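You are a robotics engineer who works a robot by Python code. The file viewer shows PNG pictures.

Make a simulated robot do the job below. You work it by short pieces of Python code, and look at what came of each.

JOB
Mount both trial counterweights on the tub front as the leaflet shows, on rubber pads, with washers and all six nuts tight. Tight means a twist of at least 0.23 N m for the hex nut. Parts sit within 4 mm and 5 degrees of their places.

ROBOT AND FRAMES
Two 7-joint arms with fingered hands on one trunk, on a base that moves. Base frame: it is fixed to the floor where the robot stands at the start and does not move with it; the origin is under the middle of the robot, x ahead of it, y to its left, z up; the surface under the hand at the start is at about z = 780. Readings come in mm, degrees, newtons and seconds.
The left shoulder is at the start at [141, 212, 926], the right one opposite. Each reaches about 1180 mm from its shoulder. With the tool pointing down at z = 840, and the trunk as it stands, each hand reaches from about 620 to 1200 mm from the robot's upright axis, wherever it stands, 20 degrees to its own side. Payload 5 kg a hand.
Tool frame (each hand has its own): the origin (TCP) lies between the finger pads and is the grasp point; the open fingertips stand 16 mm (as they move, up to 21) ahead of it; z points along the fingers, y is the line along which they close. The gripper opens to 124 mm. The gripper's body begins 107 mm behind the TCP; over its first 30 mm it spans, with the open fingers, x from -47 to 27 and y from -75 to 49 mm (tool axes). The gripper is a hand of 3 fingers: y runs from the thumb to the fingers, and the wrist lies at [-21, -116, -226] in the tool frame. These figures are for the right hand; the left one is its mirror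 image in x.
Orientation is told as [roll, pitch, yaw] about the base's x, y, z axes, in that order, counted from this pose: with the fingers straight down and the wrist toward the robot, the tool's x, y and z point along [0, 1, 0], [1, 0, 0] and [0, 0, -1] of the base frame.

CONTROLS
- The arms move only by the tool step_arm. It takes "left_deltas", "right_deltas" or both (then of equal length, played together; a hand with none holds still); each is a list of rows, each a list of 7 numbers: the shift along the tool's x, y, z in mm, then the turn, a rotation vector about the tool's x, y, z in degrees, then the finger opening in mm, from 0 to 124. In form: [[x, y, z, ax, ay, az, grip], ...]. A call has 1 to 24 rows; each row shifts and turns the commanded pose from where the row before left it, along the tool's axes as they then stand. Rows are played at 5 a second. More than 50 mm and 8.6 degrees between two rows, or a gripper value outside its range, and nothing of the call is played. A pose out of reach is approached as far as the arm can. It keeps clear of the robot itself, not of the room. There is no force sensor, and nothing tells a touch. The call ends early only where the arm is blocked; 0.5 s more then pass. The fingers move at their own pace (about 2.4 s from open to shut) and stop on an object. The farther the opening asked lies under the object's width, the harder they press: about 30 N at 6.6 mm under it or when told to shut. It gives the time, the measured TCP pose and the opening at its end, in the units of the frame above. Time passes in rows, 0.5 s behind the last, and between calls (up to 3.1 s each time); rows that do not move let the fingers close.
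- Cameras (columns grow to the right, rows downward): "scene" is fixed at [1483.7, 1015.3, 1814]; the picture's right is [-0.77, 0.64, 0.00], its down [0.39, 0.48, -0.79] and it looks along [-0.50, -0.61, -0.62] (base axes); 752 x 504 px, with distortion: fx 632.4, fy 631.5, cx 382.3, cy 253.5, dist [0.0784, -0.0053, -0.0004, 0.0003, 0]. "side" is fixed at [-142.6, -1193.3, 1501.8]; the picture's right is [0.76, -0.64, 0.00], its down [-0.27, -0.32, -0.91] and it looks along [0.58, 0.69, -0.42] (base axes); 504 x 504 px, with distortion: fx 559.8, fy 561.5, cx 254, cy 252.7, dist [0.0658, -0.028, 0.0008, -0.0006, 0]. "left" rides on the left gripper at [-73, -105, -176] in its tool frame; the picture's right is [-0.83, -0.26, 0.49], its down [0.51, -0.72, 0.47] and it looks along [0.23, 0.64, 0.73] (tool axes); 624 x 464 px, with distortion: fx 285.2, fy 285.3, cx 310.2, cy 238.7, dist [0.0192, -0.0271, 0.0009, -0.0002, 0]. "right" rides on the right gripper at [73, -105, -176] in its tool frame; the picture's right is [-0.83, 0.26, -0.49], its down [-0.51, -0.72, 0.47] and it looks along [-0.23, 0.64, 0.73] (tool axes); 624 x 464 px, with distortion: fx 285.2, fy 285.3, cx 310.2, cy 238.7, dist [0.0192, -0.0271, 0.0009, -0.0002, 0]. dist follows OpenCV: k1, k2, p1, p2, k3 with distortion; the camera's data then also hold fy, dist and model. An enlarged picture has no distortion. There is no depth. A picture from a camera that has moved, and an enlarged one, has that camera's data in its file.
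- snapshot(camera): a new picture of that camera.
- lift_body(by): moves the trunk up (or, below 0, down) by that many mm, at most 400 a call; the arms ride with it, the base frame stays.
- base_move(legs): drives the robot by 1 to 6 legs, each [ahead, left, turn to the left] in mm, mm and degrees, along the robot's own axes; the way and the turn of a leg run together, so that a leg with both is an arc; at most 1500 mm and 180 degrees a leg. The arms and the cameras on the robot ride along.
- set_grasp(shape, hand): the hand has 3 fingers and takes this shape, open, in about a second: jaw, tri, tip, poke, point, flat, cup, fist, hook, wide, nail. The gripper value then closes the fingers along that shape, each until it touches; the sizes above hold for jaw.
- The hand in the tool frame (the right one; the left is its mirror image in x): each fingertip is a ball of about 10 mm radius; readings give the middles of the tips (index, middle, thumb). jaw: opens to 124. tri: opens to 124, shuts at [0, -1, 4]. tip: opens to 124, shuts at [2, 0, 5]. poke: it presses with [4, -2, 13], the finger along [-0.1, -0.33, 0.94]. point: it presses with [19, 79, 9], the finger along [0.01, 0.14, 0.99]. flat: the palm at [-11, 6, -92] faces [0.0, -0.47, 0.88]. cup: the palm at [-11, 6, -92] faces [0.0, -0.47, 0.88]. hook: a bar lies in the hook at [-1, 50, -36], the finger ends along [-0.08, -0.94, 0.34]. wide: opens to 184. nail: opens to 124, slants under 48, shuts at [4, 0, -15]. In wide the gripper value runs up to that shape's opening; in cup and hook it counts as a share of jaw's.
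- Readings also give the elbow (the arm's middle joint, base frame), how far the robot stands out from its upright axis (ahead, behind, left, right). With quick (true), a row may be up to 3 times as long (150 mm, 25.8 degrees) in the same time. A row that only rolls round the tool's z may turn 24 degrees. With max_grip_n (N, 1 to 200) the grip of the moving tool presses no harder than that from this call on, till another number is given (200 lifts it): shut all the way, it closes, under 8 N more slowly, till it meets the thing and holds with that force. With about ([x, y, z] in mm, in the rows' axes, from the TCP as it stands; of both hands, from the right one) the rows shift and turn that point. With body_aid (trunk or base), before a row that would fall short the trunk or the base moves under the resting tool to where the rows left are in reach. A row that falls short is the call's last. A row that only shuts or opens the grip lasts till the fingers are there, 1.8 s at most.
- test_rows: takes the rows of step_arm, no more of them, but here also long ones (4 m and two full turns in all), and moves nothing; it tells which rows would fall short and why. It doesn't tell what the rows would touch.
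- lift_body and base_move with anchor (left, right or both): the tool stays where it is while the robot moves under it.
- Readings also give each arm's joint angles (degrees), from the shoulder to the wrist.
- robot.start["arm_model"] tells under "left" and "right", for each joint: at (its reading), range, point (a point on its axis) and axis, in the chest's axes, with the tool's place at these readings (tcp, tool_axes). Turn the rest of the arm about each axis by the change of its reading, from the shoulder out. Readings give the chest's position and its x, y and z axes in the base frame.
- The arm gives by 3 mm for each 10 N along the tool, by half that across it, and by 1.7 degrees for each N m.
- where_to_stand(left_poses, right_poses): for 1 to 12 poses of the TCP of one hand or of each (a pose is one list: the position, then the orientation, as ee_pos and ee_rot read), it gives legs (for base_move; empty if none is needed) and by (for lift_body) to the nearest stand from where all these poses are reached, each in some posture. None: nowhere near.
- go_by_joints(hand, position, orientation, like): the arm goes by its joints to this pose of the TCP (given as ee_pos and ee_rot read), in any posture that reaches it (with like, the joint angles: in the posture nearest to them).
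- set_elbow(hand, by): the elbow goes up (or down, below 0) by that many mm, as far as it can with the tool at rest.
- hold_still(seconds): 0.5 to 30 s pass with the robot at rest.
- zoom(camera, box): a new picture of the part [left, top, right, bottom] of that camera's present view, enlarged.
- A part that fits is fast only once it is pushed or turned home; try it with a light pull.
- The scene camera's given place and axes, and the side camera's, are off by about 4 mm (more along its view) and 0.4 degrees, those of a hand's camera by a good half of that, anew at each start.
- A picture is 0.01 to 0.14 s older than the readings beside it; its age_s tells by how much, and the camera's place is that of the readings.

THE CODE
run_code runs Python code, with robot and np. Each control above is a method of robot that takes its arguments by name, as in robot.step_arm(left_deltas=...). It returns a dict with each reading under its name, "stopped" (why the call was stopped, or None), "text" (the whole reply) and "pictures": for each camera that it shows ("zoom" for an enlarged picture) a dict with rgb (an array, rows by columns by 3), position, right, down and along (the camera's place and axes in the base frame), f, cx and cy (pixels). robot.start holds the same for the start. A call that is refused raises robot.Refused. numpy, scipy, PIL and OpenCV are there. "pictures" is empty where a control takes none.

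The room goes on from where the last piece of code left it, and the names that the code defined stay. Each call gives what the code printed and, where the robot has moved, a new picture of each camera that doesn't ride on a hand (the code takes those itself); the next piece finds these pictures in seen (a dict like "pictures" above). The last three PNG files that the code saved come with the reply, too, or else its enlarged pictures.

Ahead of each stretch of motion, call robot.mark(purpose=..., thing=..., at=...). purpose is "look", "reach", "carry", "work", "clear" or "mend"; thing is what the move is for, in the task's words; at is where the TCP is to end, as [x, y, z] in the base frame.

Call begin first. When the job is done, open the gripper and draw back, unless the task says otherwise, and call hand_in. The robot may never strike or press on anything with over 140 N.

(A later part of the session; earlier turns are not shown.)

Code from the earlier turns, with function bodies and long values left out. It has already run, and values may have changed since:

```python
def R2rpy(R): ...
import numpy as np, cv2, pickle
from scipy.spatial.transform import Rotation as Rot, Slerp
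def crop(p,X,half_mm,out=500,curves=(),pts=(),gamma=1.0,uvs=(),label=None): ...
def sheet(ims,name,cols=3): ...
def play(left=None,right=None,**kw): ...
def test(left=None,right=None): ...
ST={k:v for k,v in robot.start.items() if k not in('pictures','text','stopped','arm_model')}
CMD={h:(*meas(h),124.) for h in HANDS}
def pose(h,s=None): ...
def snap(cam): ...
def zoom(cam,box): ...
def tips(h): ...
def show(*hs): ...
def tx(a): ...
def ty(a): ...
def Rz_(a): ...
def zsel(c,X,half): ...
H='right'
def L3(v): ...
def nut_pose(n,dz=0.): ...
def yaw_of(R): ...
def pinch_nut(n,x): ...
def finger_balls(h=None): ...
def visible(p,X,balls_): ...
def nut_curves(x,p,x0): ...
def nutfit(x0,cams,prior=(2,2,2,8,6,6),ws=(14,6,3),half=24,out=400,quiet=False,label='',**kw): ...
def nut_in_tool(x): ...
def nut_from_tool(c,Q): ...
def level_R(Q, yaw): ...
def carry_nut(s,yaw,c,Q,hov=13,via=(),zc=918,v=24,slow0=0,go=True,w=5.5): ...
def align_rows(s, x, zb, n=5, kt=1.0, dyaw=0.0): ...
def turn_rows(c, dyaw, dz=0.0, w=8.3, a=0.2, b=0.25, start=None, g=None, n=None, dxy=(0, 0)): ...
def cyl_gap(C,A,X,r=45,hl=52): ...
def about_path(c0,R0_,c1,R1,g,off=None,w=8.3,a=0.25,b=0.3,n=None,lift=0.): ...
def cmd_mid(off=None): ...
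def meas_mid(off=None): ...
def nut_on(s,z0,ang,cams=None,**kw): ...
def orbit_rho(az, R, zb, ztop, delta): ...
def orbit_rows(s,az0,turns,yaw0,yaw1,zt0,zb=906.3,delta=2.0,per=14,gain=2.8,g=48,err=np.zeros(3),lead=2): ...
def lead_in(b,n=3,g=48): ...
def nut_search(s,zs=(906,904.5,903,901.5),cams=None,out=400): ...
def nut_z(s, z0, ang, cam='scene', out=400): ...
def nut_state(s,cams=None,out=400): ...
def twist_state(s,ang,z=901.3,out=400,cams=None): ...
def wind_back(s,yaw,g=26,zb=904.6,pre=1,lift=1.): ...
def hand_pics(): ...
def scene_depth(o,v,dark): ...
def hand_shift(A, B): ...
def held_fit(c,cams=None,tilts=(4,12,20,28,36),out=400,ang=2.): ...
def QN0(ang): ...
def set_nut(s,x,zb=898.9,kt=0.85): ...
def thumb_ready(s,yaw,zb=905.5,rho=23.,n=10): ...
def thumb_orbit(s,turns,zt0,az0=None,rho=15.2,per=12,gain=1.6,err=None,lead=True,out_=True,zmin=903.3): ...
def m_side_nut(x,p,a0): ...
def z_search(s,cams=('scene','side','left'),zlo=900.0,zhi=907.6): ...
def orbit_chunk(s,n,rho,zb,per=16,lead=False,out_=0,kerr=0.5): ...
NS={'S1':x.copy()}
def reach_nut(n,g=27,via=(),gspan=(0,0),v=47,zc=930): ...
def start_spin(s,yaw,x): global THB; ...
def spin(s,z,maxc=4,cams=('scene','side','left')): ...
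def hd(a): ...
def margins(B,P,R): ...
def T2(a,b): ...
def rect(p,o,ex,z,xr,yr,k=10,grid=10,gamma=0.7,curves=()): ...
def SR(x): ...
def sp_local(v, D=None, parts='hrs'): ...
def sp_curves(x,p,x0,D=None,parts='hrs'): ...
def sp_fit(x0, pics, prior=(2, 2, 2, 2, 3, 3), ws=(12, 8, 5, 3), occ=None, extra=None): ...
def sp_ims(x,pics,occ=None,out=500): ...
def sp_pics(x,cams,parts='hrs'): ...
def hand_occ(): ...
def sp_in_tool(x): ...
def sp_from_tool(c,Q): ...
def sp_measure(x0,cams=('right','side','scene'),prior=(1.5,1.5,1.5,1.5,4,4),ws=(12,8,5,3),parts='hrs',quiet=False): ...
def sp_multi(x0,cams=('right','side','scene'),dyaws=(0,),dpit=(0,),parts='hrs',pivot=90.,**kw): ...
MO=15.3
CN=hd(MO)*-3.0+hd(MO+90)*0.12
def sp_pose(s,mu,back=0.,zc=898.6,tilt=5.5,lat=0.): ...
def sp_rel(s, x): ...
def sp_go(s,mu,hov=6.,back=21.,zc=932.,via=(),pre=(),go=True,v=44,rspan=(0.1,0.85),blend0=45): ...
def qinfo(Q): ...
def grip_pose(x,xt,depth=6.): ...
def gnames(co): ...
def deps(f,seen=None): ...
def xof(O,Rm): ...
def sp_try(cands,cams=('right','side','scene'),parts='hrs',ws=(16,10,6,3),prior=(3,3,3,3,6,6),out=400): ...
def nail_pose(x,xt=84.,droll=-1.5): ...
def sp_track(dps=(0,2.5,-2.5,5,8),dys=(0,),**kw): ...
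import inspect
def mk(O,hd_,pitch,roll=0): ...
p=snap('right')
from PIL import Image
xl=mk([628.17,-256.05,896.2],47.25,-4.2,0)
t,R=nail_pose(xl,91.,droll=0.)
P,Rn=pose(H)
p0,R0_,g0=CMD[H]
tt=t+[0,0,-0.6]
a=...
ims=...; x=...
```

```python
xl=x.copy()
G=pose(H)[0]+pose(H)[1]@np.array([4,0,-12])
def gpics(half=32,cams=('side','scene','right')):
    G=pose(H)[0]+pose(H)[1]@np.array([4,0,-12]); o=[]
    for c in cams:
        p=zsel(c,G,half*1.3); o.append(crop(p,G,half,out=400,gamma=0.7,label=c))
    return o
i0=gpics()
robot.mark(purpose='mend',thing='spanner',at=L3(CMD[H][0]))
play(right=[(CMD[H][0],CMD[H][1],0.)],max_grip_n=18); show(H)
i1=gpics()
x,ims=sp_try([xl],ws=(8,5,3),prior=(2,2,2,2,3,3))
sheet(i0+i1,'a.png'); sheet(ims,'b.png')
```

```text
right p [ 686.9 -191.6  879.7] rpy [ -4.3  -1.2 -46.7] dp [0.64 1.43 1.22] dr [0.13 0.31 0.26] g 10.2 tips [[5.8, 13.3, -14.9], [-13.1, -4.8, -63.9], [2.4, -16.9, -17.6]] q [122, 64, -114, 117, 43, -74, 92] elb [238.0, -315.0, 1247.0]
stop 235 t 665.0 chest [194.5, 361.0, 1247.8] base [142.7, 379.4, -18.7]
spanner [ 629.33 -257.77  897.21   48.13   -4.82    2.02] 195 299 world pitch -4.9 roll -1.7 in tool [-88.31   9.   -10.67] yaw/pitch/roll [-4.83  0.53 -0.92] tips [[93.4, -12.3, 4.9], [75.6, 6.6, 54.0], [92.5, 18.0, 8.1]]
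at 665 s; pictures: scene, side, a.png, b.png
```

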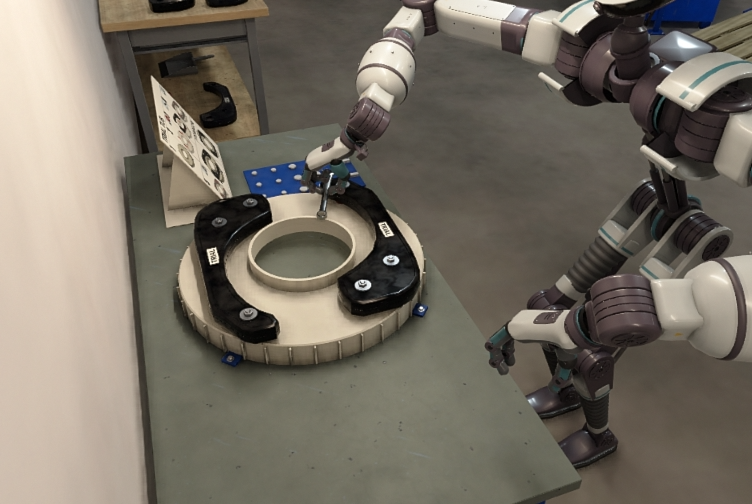

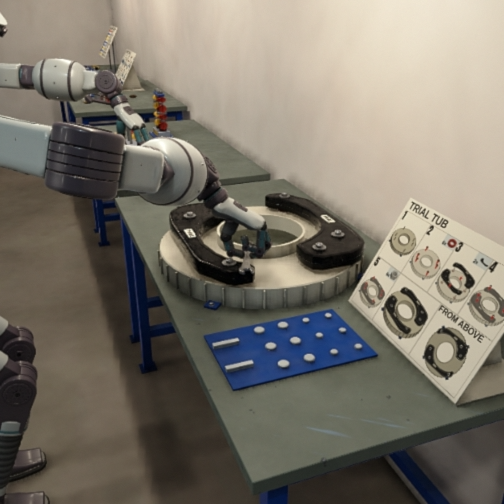

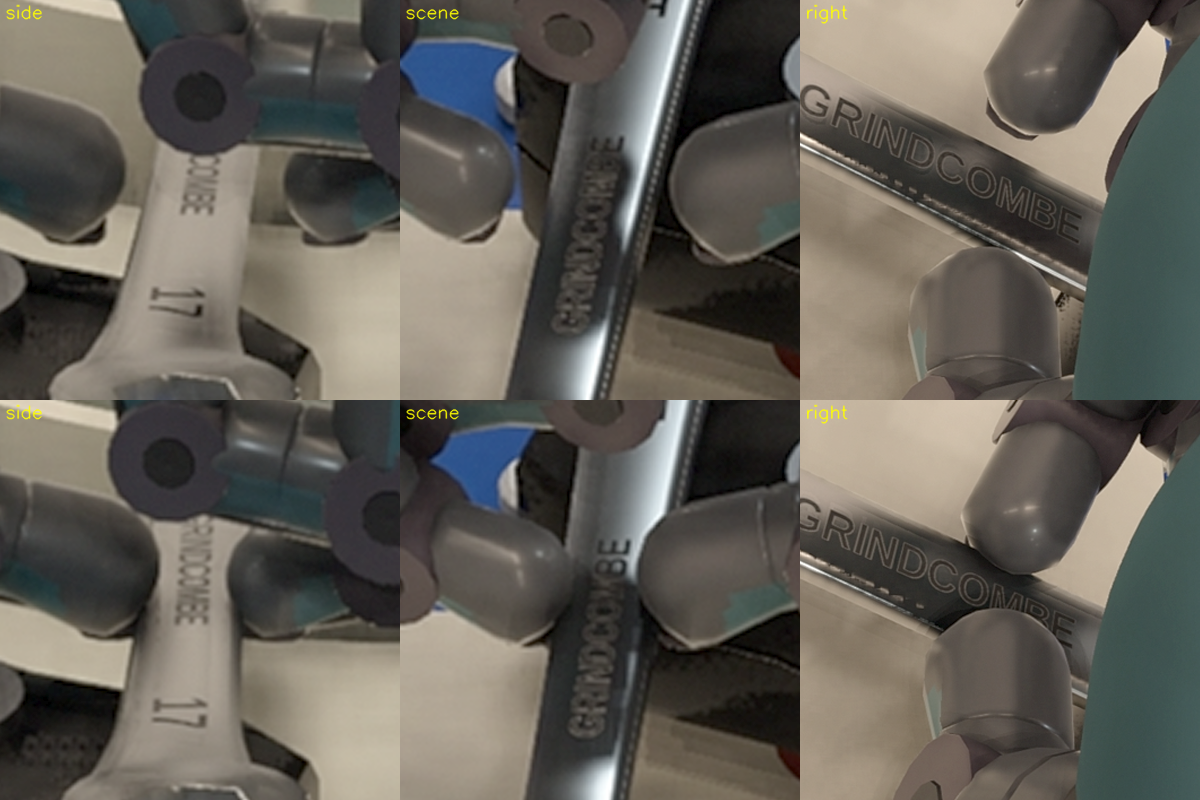

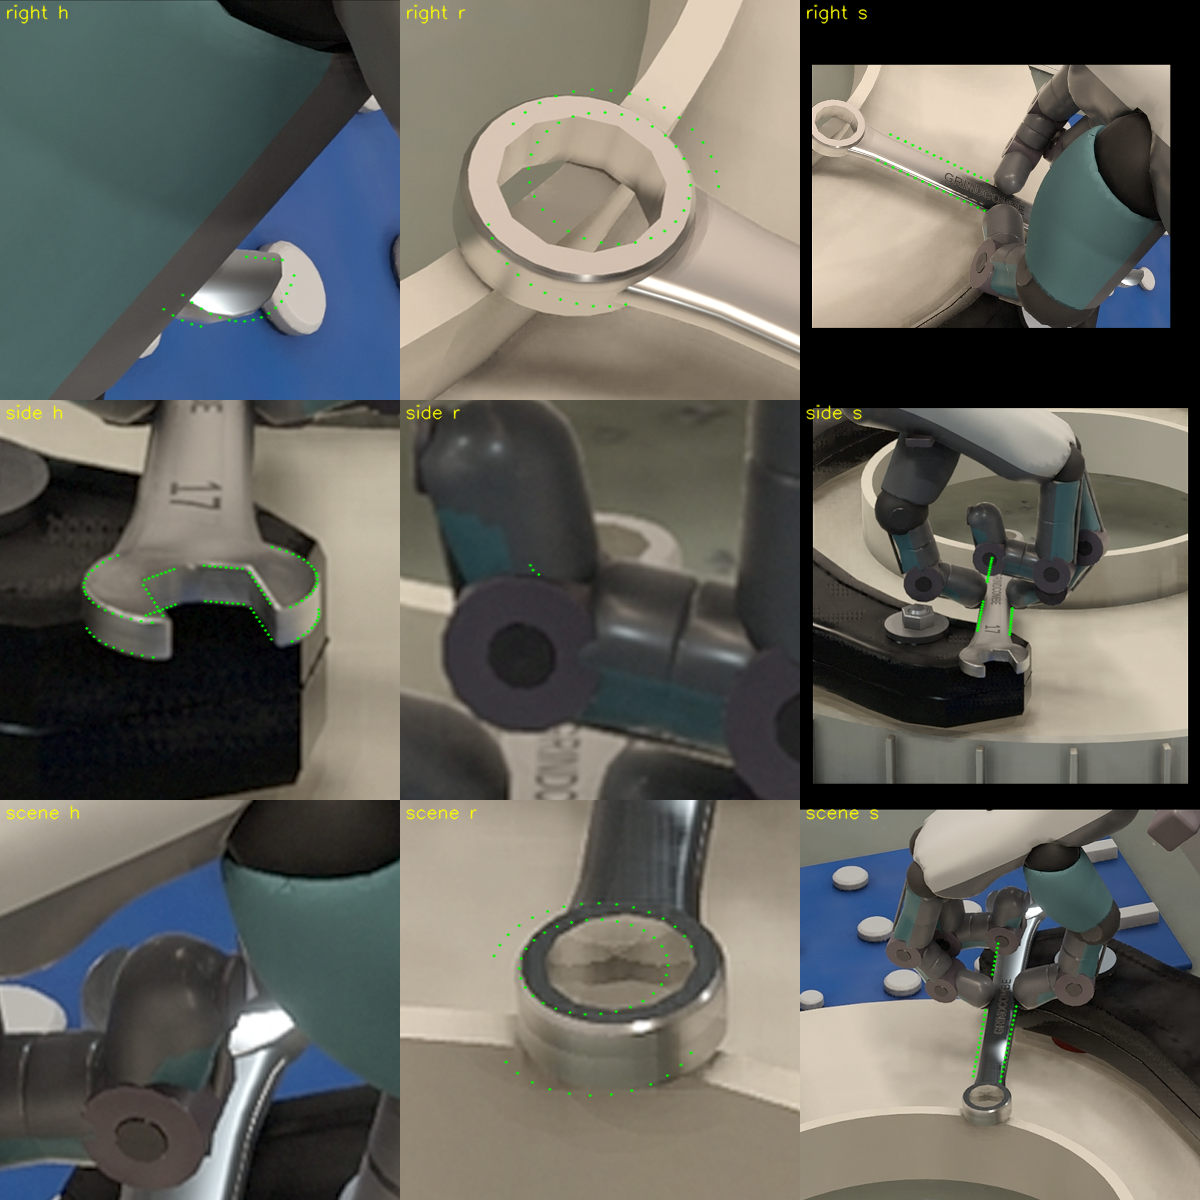

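```python
x,ims=sp_try([mk([628.1+dx,-256.2+dy,896.9],h,-4.6) for h in (48.2,48.8) for dx,dy in ((0.5,0),(1,1))],ws=(8,5,3),prior=(2,2,2,2,3,3))
SC,SQ=sp_in_tool(x)
p0,Rc,_=CMD[H]
robot.mark(purpose='carry',thing='spanner',at=L3(p0+[0,0,14]))
play(right=[(p0+[0,0,dz],Rc,0.) for dz in (4,10,14)]); show(H)
i1=gpics()
x,ims=sp_track(dps=(0,2.5,-2.5,5,-5),dys=(0,2,-2),ws=(10,6,3))
sheet(i1,'a.png'); sheet(ims,'b.png')
```

```text
spanner [ 630.78 -256.07  896.14   48.95   -4.25    2.11] 270 353 world pitch -4.6 roll -1.2 in tool [-86.02   8.74  -9.77] yaw/pitch/roll [-5.67  0.16 -0.45] tips [[90.9, -13.7, 5.3], [73.7, 5.9, 54.4], [90.5, 16.7, 8.2]]
right p [ 686.4 -193.   891.7] rpy [ -4.3  -1.7 -46.8] dp [ 0.13  0.04 -0.76] dr [-0.18 -0.06  0.19] g 8.4 tips [[5.5, 13.6, -13.7], [-12.8, -5.5, -62.4], [3.1, -17.7, -16.9]] q [123, 64, -113, 118, 43, -75, 92] elb [232.0, -317.0, 1247.0]
stop 236 t 666.3 chest [194.8, 360.6, 1247.7] base [142.7, 379.4, -18.7]
spanner [ 628.54 -256.47  906.6    48.53   -3.75    0.66] 267 335 world pitch -3.2 roll -2.0 in tool [-86.46   7.03  -8.23] yaw/pitch/roll [-5.33 -1.16 -0.59] tips [[91.0, -15.1, 3.4], [75.6, 5.0, 52.7], [91.6, 16.2, 7.0]]
at 666 s; pictures: scene, side, a.png, b.png
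```

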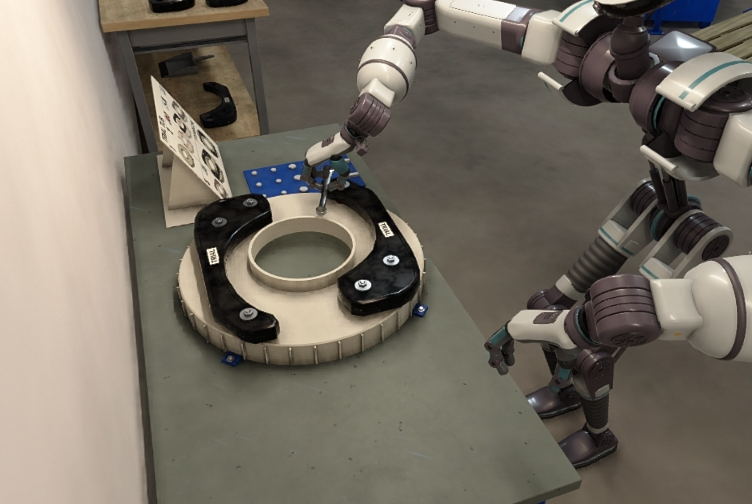

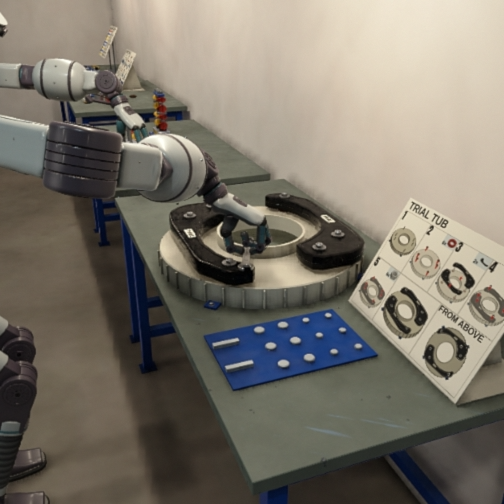

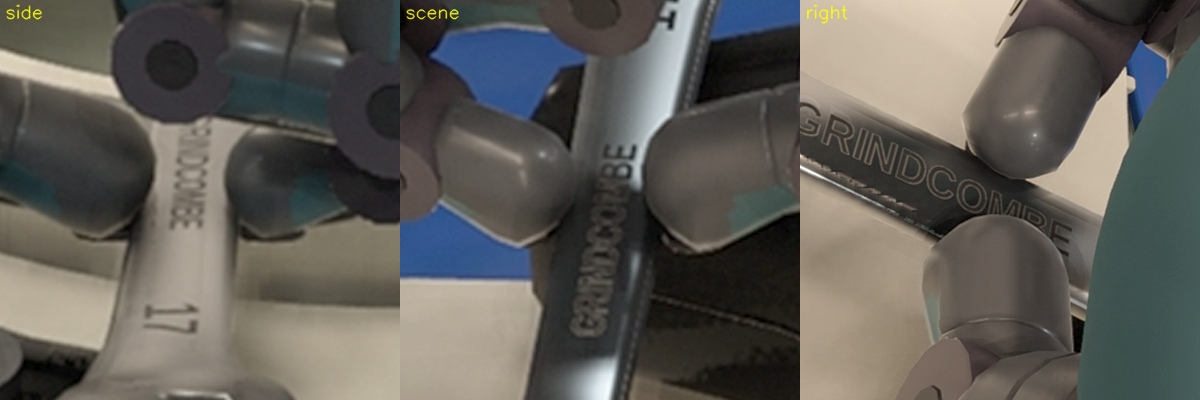

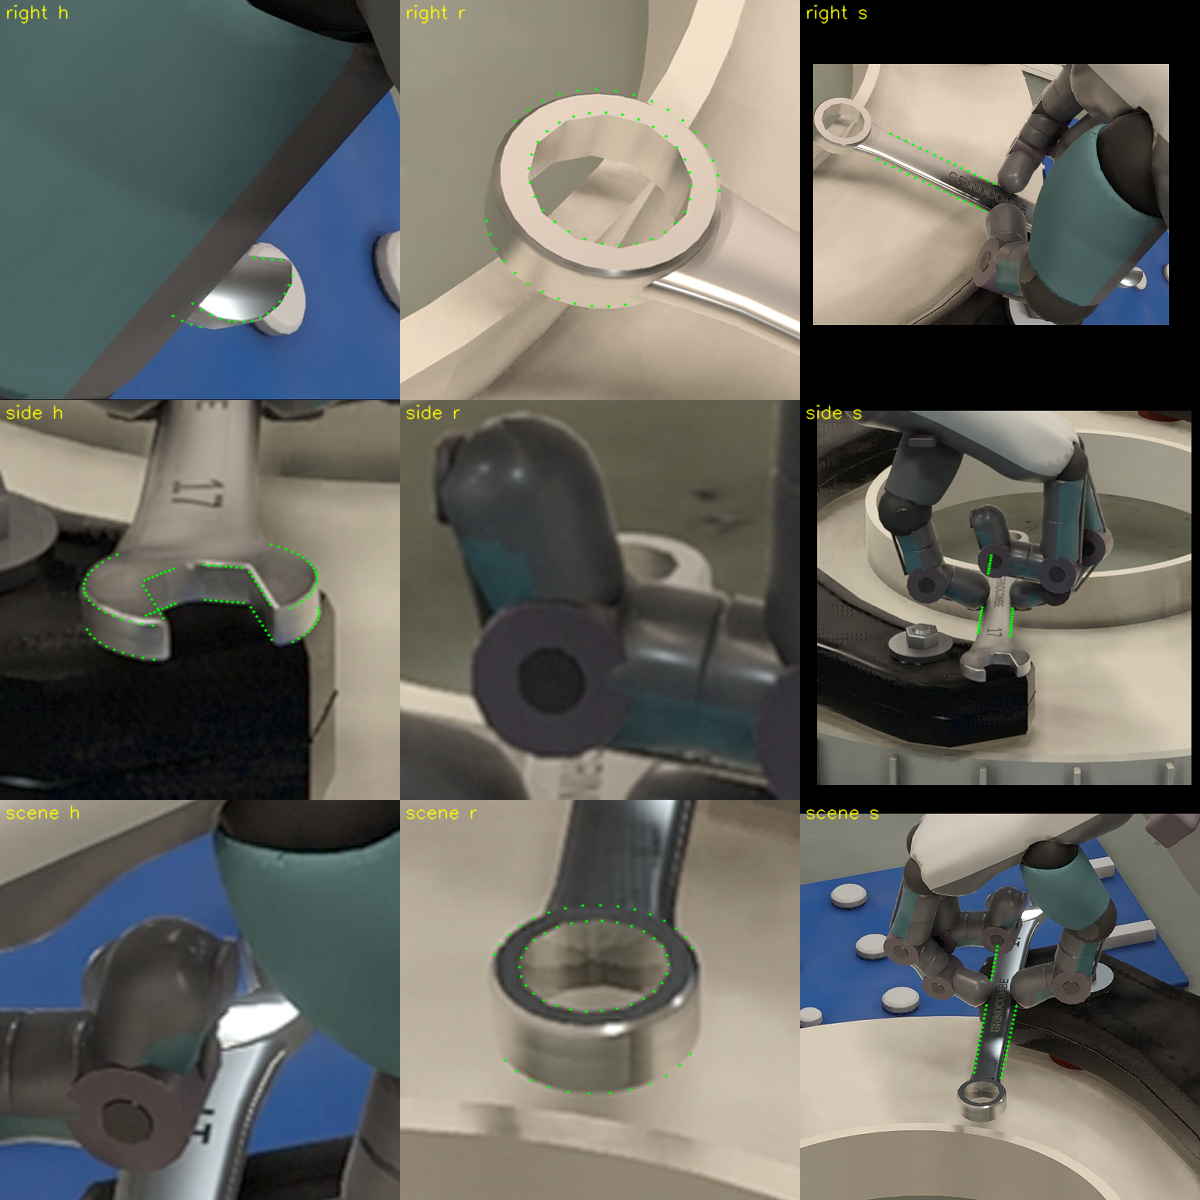

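```python
def sp_more(x0,drs=(0,-3,-6,3),dps=(0,),dys=(0,),**kw):
    Rm=SR(x0); piv=np.array(x0[:3])+Rm[:,0]*91; c=[]
    for dr in drs:
        for dp in dps:
            for dy in dys:
                Rq=Rz_(dy)@Rm@ty(dp)@tx(dr); c.append(xof(piv-Rq[:,0]*91,Rq))
    return sp_try(c,**kw)
x,ims=sp_more(x,drs=(0,-3,-6,3,6),dps=(0,1,-1),dys=(0,),ws=(6,4,2.5))
sheet(ims,'b.png')
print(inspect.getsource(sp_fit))
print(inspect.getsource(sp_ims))
```

```text
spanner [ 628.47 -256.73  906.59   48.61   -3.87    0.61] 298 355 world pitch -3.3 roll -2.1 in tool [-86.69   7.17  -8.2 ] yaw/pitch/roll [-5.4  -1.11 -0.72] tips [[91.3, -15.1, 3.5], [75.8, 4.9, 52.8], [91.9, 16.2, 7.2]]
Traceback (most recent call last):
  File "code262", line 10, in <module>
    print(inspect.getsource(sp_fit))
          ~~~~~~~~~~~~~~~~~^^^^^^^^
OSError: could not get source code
at 666 s; pictures: b.png
```

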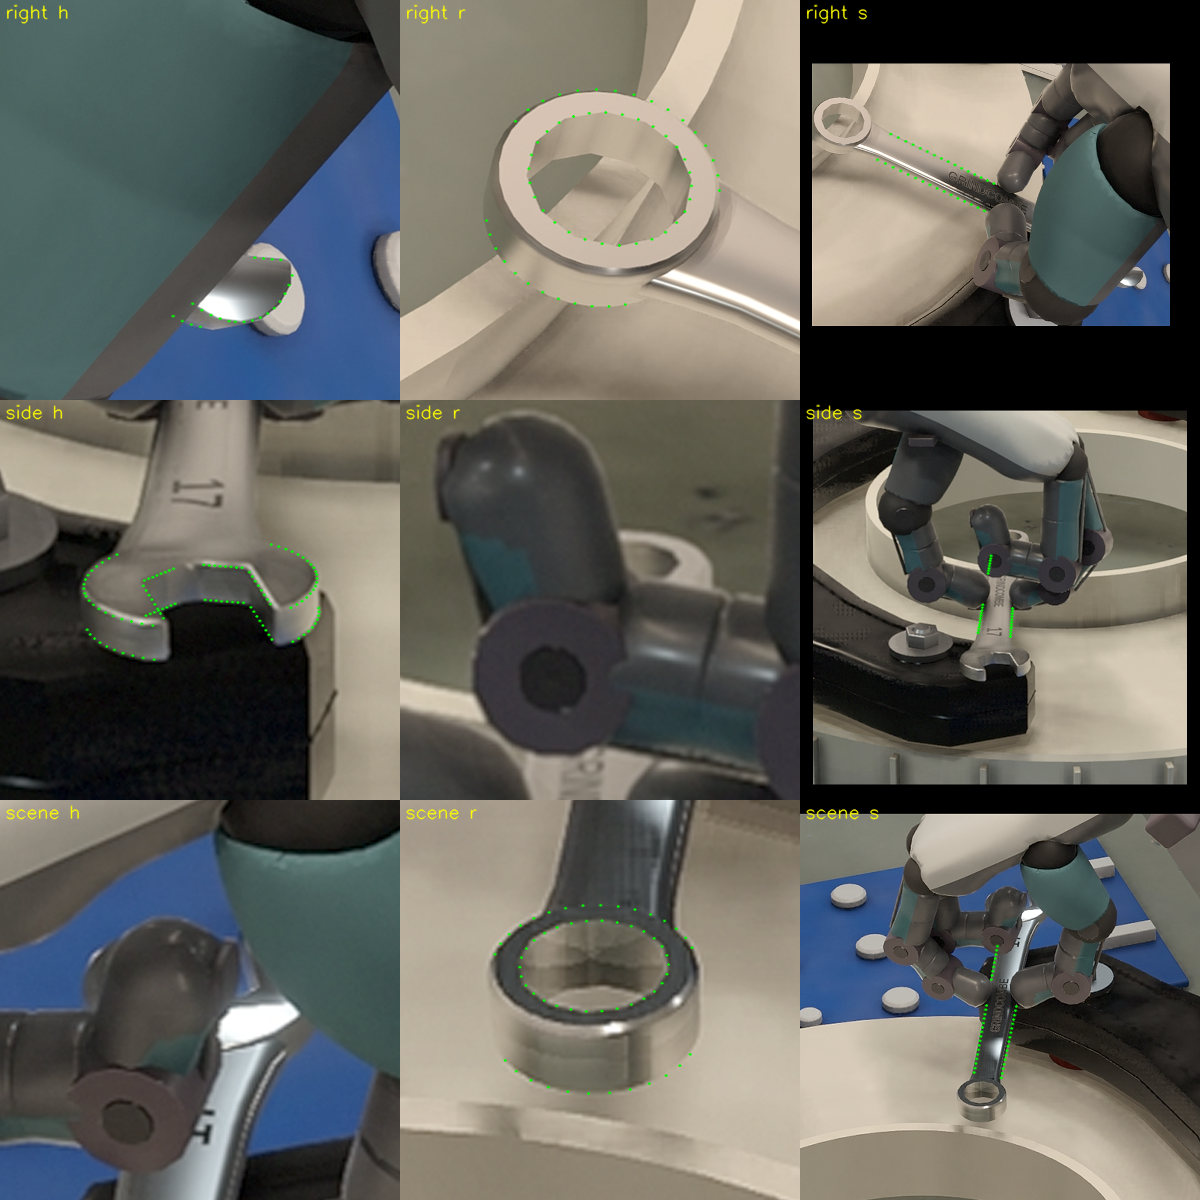

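```python
SC,SQ=sp_in_tool(x); SQ=SQ@tx(1.5)
def sp_pose(s,mu,back=0.,zc=898.2,tilt=4.,lat=0.):
    Rs=Rz_(mu)@ty(-tilt)@Rz_(-MO); O=np.r_[NS[s][:2],zc]+back*hd(mu)+lat*hd(mu+90)-Rs@CN; Rh=Rs@SQ.T
    return O-Rh@SC,Rh
print({k:np.round(v,1).tolist() for k,v in NS.items()})
k6=list(NS)[-1]
for k in NS:
    if abs(NS[k][0]-632)<5: k6=k
t,R=sp_pose(k6,59,21); print(k6,t.round(1),R2rpy(R).round(1))
a=sp_go(k6,59,hov=7,back=22,zc=915,go=False,v=26,blend0=20)
for q in a: print(q[0].round(1),R2rpy(q[1]).round(1),(q[0]+q[1]@SC).round(1))
```

```text
{'S1': [1087.8, 96.6, 901.0, 55.3, -1.5, -1.7], 'S5': [847.6, 176.0, 901.7, 32.4, -3.0, -0.2], 'S4': [743.8, 148.6, 901.2, 14.5, 0.7, -0.6], 'S6': [632.0, -188.0, 901.1, 29.0, 0.0, 0.0], 'S2': [976.0, -240.1, 901.0, 18.7, -2.2, -1.9], 'S3': [872.3, -267.3, 900.7, 39.6, -1.7, -1.0]}
S6 [ 708.3 -107.9  894.4] [  2.7   0.6 -51.7]
go 8  | right margin 23 (j4) room 162 dq 4.2 err 0.0 end [122, 59, -110, 120, 46, -79, 105]
[(41, 923.2, 'S6'), (16, 919.9, 'S6'), (3, 918.2, 'S6'), (13, 913.3, 'S6'), (16, 906.5, 'S6'), (16, 901.6, 'S6')]
[ 686.4 -192.4  901.6] [ -4.2  -1.5 -47. ] [ 628.3 -256.   916.3]
[ 688.8 -183.4  913.6] [ -3.4  -1.3 -47.5] [ 630.  -246.6  927.1]
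[ 694.9 -160.   916.2] [ -1.2  -0.7 -49. ] [ 634.3 -222.1  926.3]
[ 701.1 -136.4  917. ] [  1.1   0.1 -50.6] [ 638.5 -197.   923.4]
[ 705.4 -119.9  917.4] [  2.4   0.5 -51.5] [ 641.9 -179.7  921.9]
[ 708.  -110.2  913.1] [  2.7   0.6 -51.7] [ 644.2 -169.8  917.1]
[ 708.7 -107.4  906.3] [  2.7   0.6 -51.7] [ 644.9 -167.   910.3]
[ 708.8 -107.1  901.4] [  2.7   0.6 -51.7] [ 645.  -166.6  905.4]
at 666 s; pictures: scene, side
```

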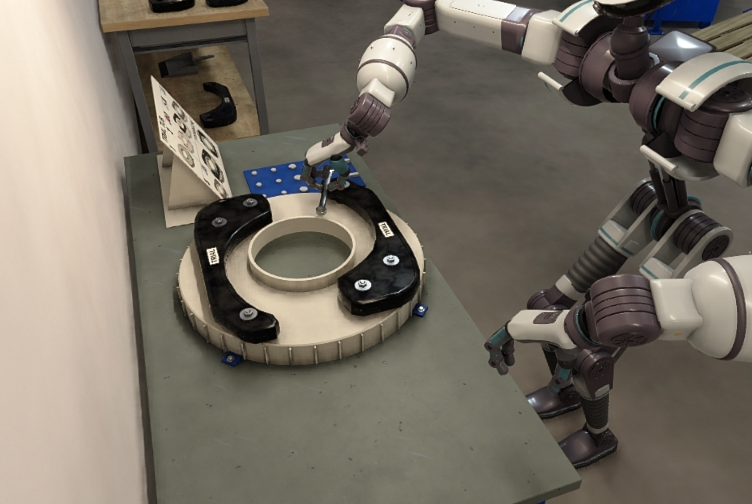

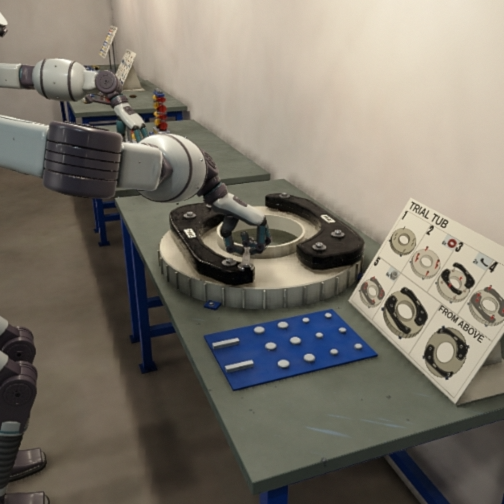

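```python
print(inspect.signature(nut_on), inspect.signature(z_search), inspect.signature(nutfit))
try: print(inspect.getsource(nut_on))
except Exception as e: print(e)
r=nut_on('S6',901.1,29.,('side','scene'))
print(type(r), [type(u) for u in r])
print(r[0])
sheet(r[-1],'a.png')
```

```text
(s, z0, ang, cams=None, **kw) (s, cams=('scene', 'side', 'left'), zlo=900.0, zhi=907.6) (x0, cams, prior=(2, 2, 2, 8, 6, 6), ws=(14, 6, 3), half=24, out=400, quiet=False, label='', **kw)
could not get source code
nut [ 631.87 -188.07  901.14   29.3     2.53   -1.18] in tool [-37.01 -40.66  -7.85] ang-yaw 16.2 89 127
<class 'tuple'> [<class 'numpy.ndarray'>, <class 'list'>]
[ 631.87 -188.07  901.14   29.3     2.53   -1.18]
at 666 s; pictures: a.png
```

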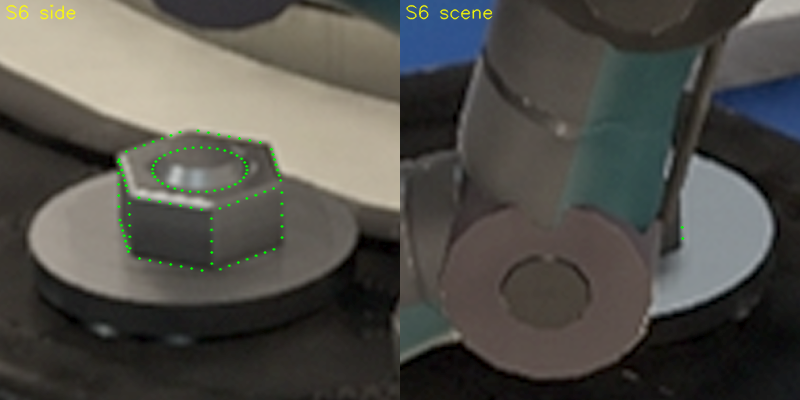

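```python
a=sp_go('S6',59.3,hov=5,back=23,zc=915,v=26,blend0=20)
x,ims=sp_track(dps=(0,2,-2,4,-4,8,-8),dys=(0,),ws=(10,6,3))
x,ims=sp_more(x,drs=(0,-3,3),dys=(0,1,-1),ws=(6,4,2.5))
print(sp_rel('S6',x))
sheet(ims,'b.png')
```

```text
go 9  | right margin 23 (j4) room 160 dq 3.9 err 0.0 end [121, 58, -110, 120, 46, -79, 105]
[(25, 921.3, 'S6'), (5, 919.1, 'S6'), (9, 916.6, 'S6'), (16, 910.2, 'S6'), (17, 904.0, 'S6'), (17, 899.6, 'S6')]
right p [ 709.7 -106.   899.3] rpy [  2.3   0.8 -51.1] dp [ 0.8  -0.2  -0.05] dr [-0.06  0.41  0.27] g 8.3 tips [[5.5, 13.6, -13.7], [-12.8, -5.5, -62.4], [3.1, -17.7, -16.9]] q [123, 59, -110, 121, 47, -79, 104] elb [282.0, -304.0, 1241.0]
stop 237 t 668.3 chest [197.2, 359.4, 1240.2] base [142.7, 379.4, -18.7]
spanner [ 646.27 -165.77  903.75   44.08    2.42   -2.46] 268 353 world pitch 3.5 roll 0.0 in tool [-86.63   6.65  -8.06] yaw/pitch/roll [-5.27 -1.04 -0.5 ] tips [[91.2, -15.4, 3.8], [75.6, 4.8, 53.0], [91.7, 15.9, 7.3]]
spanner [ 646.22 -165.7   903.67   44.07    2.34   -2.62] 287 350 world pitch 3.5 roll -0.1 in tool [-86.63   6.57  -7.98] yaw/pitch/roll [-5.25 -1.1  -0.67] tips [[91.2, -15.5, 3.8], [75.7, 4.5, 53.1], [91.7, 15.9, 7.4]]
{'mu': np.float64(59.4), 'back': np.float64(23.41), 'lat': np.float64(-0.72), 'z': np.float64(903.49), 'tilt': np.float64(3.34), 'roll': np.float64(-1.07)}
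at 668 s; pictures: scene, side, b.png
```

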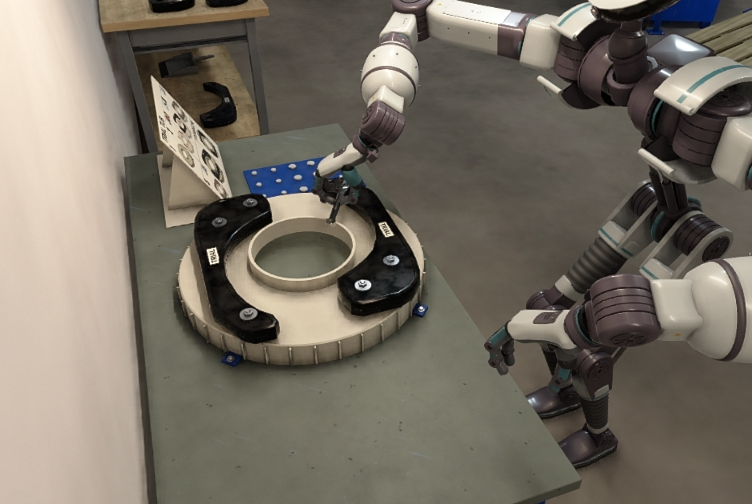

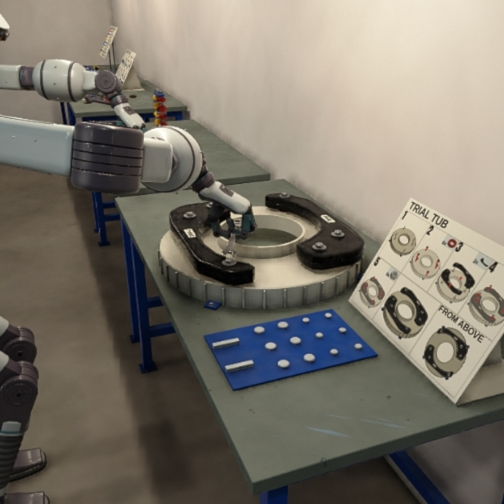

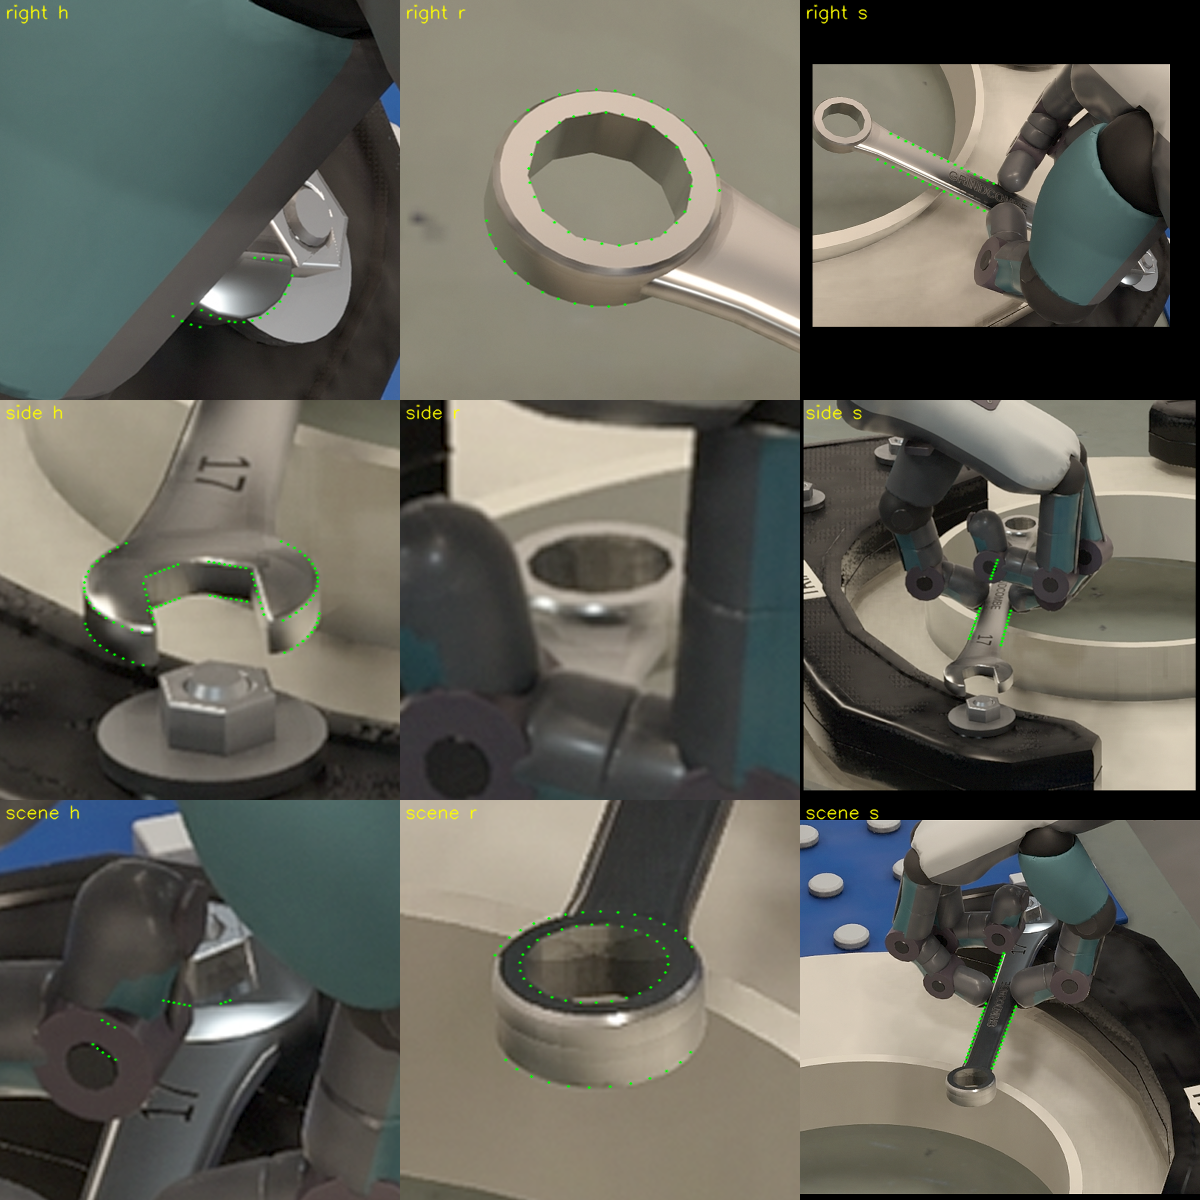

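```python
SC,SQ=sp_in_tool(x); SQ=SQ@tx(1.0)
def drift():
    P,R=pose(H); return P-CMD[H][0], R@CMD[H][1].T
def sp_cmd(s,mu,back,dz=0.,k=0.6,lat=0.,**kw):
    dp,dR=drift(); t,R=sp_pose(s,mu,back,lat=lat,**kw); dRk=Rot.from_rotvec(k*Rot.from_matrix(dR).as_rotvec()).as_matrix()
    return (t+[0,0,dz]-k*dp, dRk.T@R, 0.)
def sp_ins(s,mu,end=0.8,**kw):
    return [sp_cmd(s,mu,b,dz,**kw) for b,dz in ((21,2.2),(17,0.3),(11,0),(5.5,0),(2,0),(end,0))]
a=sp_ins('S6',59.3)
print(test(right=a)[:100])
robot.mark(purpose='carry',thing='spanner',at=L3(a[-1][0]))
play(right=a); show(H)
x,ims=sp_track(dps=(0,2,-2),dys=(0,1.5,-1.5),ws=(8,5,3))
print(sp_rel('S6',x))
def npics(s,half=26,cams=('side','scene','right')):
    X=np.r_[NS[s][:2],898.]; o=[]
    for c in cams:
        try:
            p=zsel(c,X,half*1.3); o.append(crop(p,X,half,out=400,gamma=0.75,label=s+' '+c))
        except Exception as e: print(c,e)
    return o
sheet(ims[:1]+ims[3:4]+ims[6:7]+npics('S6'),'b.png')
```

```text
every row is in reach
right fingertips at the last pose, as now bent (base frame): [[709.0, -132.0, 
right p [ 696.9 -124.5  894.4] rpy [  2.9   0.9 -51.1] dp [-0.34  0.52 -0.28] dr [-0.03 -0.01  0.31] g 8.3 tips [[5.5, 13.6, -13.7], [-12.8, -5.5, -62.4], [3.1, -17.7, -16.9]] q [122, 62, -110, 121, 46, -77, 103] elb [257.0, -311.0, 1240.0]
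stop 238 t 669.7 chest [197.3, 359.5, 1240.2] base [142.7, 379.4, -18.7]
spanner [ 633.71 -184.74  898.2    44.28    3.     -2.42] 267 350 world pitch 3.8 roll 0.5 in tool [-86.64   7.09  -8.32] yaw/pitch/roll [-5.39 -0.87 -0.11] tips [[91.2, -15.2, 3.9], [75.5, 5.4, 53.0], [91.8, 16.2, 7.2]]
{'mu': np.float64(59.6), 'back': np.float64(0.66), 'lat': np.float64(0.34), 'z': np.float64(898.0), 'tilt': np.float64(3.81), 'roll': np.float64(-0.57)}
at 670 s; pictures: scene, side, b.png
```

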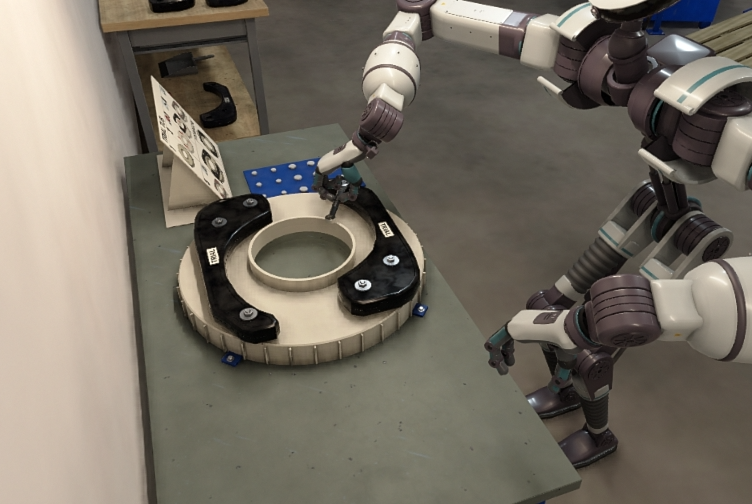

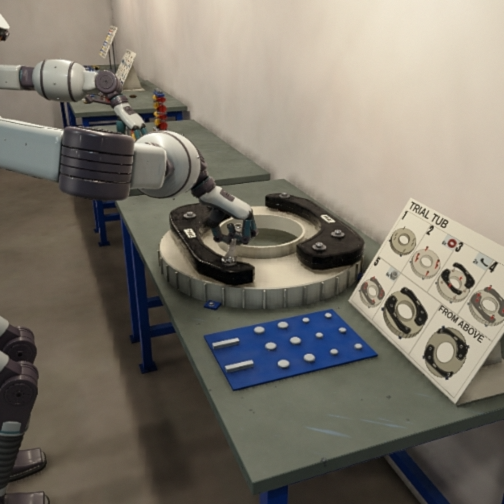

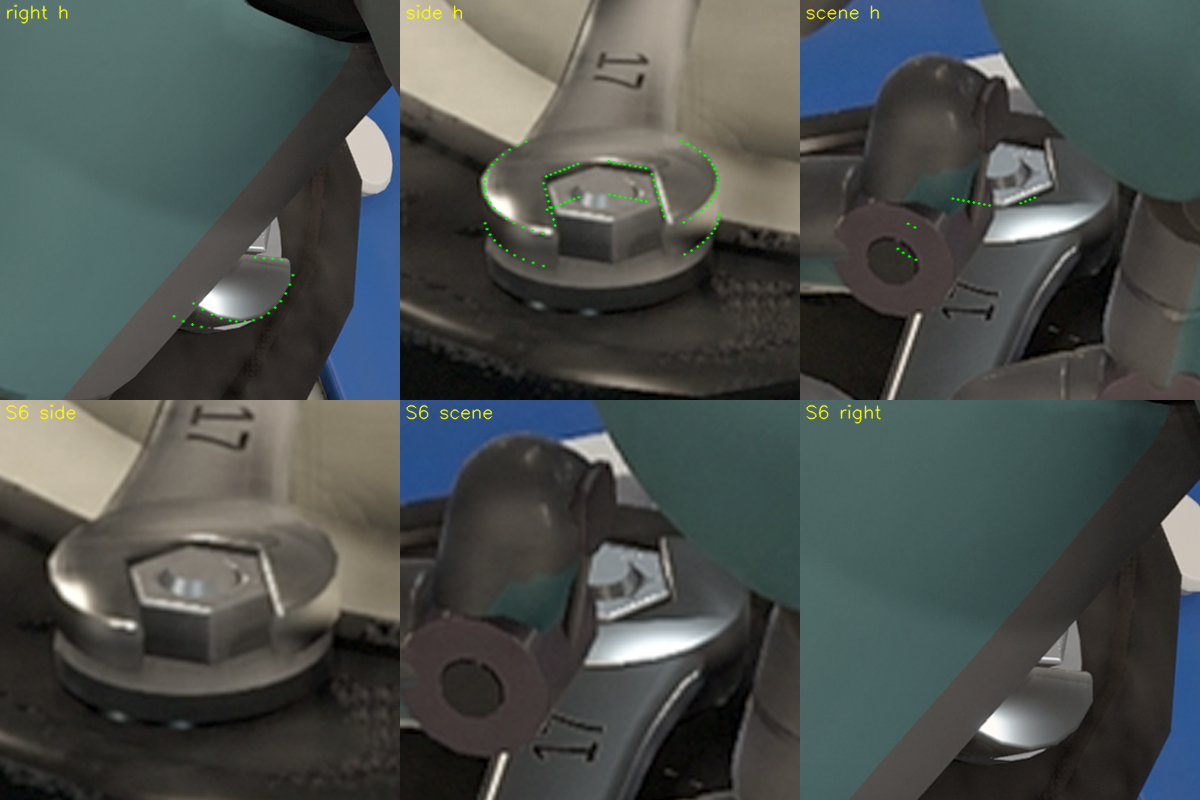

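```python
def arc(s,dyaw,w=3.0,start=None):
    p,R,g=start or CMD[H]; c=np.r_[NS[s][:2],p[2]]; n=max(2,int(np.ceil(abs(dyaw)/w))+1)
    us=np.linspace(0,1,n+1)[1:]; us=0.5*us+0.5*(0.5-0.5*np.cos(np.pi*us))
    return [(c+Rz_(dyaw*u)@(p-c),Rz_(dyaw*u)@R,g) for u in us]
LOG=[]
def sp_state(s,dps=(0,),dys=(0,1.5,3),tag=''):
    x,ims=sp_track(dps=dps,dys=dys,ws=(8,5,3)); r=sp_rel(s,x); dp,dR=drift(); P,R=pose(H)
    tl=np.array(ST['right_fingertips']); tp=((tips(H)-P)@R)
    # commanded mouth heading
    Rs=CMD[H][1]@SQ; m=Rs@hd(MO); muc=np.degrees(np.arctan2(m[1],m[0]))
    print(s,tag,{k:float(v) for k,v in r.items()},'mu cmd %.2f'%muc,'lag %.2f'%(r['mu']-muc),'drift tool',(dp@R).round(2),'rot',(np.degrees(Rot.from_matrix(dR).as_rotvec())@R).round(2),'tips',tp[[0,2]].round(2).tolist(),'g',ST['right_grip_width'])
    LOG.append((s,tag,r,muc,dp@R,tp)); return x,ims
x,ims=sp_state('S6',tag='seated'); SC,SQ=sp_in_tool(x)
A0=hand_pics()
a=arc('S6',-7); robot.mark(purpose='work',thing='hex nut',at=L3(a[-1][0])); play(right=a); show(H)
x,ims=sp_state('S6',tag='-7'); A1=hand_pics()
print(hand_shift(A0,A1))
sheet(ims[:1]+ims[3:4]+ims[6:7]+npics('S6'),'b.png')
```

```text
spanner [ 633.7  -184.75  898.25   44.28    2.91   -2.49] 272 350 world pitch 3.8 roll 0.3 in tool [-86.65   7.1   -8.37] yaw/pitch/roll [-5.39 -0.86 -0.23] tips [[91.2, -15.2, 3.9], [75.5, 5.3, 52.9], [91.8, 16.2, 7.2]]
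S6 seated {'mu': 59.6, 'back': 0.64, 'lat': 0.34, 'z': 898.06, 'tilt': 3.77, 'roll': -0.68} mu cmd 59.15 lag 0.45 drift tool [ 0.05 -0.62  0.29] rot [-0.01 -0.02 -0.31] tips [[5.5, 13.6, -13.7], [3.1, -17.7, -16.9]] g 8.3
right p [ 704.9 -133.7  894.4] rpy [  2.6   1.  -58.3] dp [ 0.52 -0.18 -0.24] dr [-0.11  0.24  0.12] g 8.5 tips [[5.5, 13.6, -13.7], [-12.8, -5.5, -62.4], [2.8, -16.8, -16.3]] q [121, 60, -109, 119, 47, -82, 108] elb [271.0, -306.0, 1235.0]
stop 239 t 670.9 chest [197.3, 359.5, 1240.2] base [142.7, 379.4, -18.7]
spanner [ 634.36 -184.95  898.29   36.65    3.23   -2.02] 256 344 world pitch 3.5 roll 1.4 in tool [-86.7    6.46  -7.99] yaw/pitch/roll [-4.93 -0.85  0.71] tips [[91.3, -15.0, 4.5], [75.4, 6.2, 53.2], [91.3, 15.6, 6.8]]
S6 -7 {'mu': 51.94, 'back': 0.83, 'lat': 0.18, 'z': 898.1, 'tilt': 3.79, 'roll': 0.4} mu cmd 52.29 lag -0.35 drift tool [0.34 0.43 0.25] rot [ 0.03 -0.26 -0.12] tips [[5.5, 13.6, -13.7], [2.8, -16.8, -16.3]] g 8.5
(array([ 1.43, -0.74, -2.7 , -1.4 , -3.9 ,  4.28]), 0.15132469912472454, 13031)
at 671 s; pictures: scene, side, b.png
```

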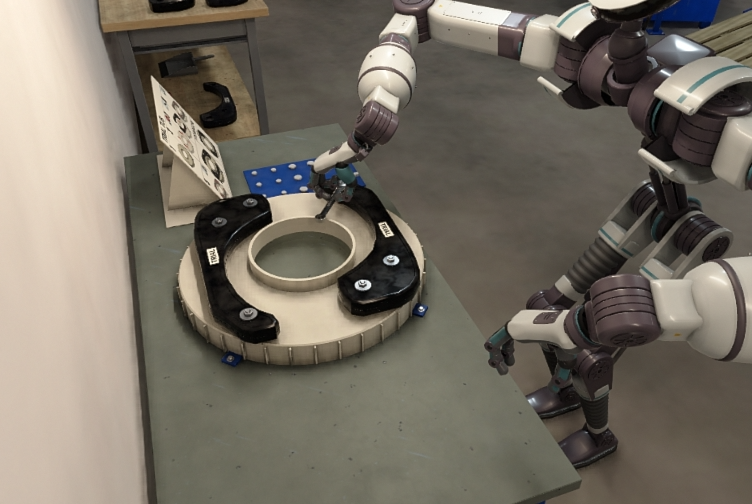

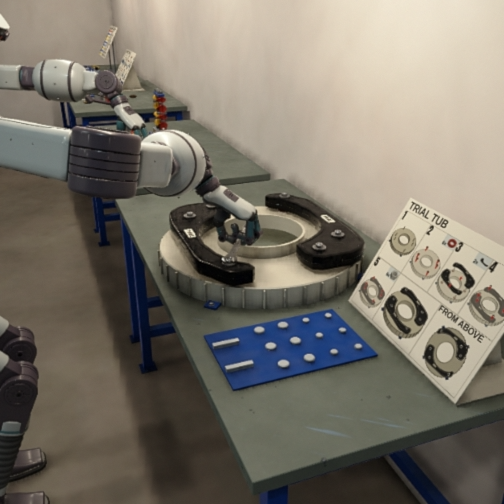

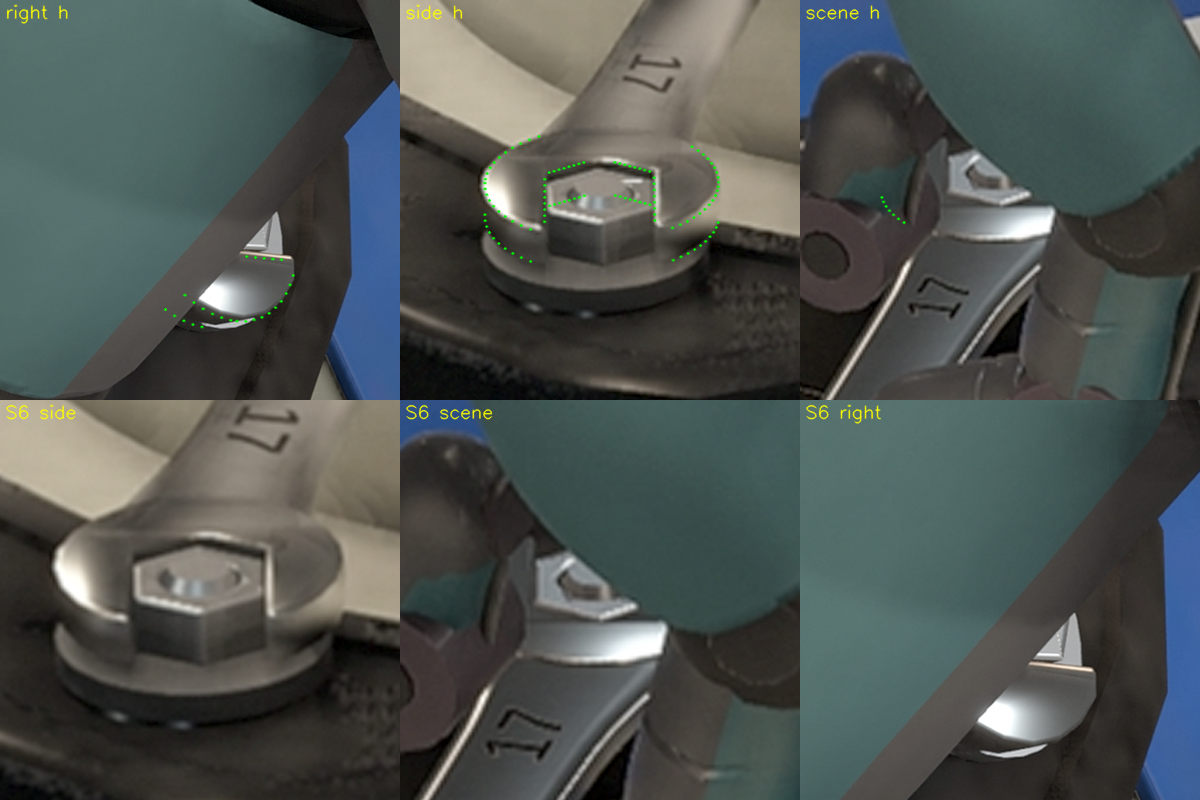

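```python
a=arc('S6',-10,w=3.5); robot.mark(purpose='work',thing='hex nut',at=L3(a[-1][0])); play(right=a); show(H)
x,ims=sp_state('S6',tag='-17')
sheet(ims[:1]+ims[3:4]+ims[6:7]+npics('S6'),'b.png')
```

```text
right p [ 713.2 -146.1  894.2] rpy [  3.    0.9 -68.2] dp [ 0.49  0.8  -0.47] dr [-0.   -0.16  0.14] g 8.9 tips [[5.5, 13.6, -13.7], [-12.8, -5.5, -62.4], [2.8, -16.8, -16.3]] q [122, 58, -108, 116, 50, -86, 115] elb [294.0, -302.0, 1234.0]
stop 240 t 672.2 chest [198.1, 360.5, 1236.2] base [142.7, 379.4, -18.7]
spanner [ 635.12 -185.04  898.25   27.      2.4    -2.78] 242 330 world pitch 3.6 roll 0.9 in tool [-86.67   7.16  -8.79] yaw/pitch/roll [-5.26 -0.46  0.31] tips [[91.2, -14.8, 4.3], [75.1, 6.1, 53.0], [91.3, 15.7, 6.7]]
S6 -17 {'mu': 42.3, 'back': 1.26, 'lat': 0.24, 'z': 898.05, 'tilt': 3.67, 'roll': -0.09} mu cmd 42.29 lag 0.01 drift tool [ 0.72 -0.55  0.51] rot [-0.05  0.14 -0.15] tips [[5.5, 13.6, -13.7], [2.8, -16.8, -16.3]] g 8.9
at 672 s; pictures: scene, side, b.png
```

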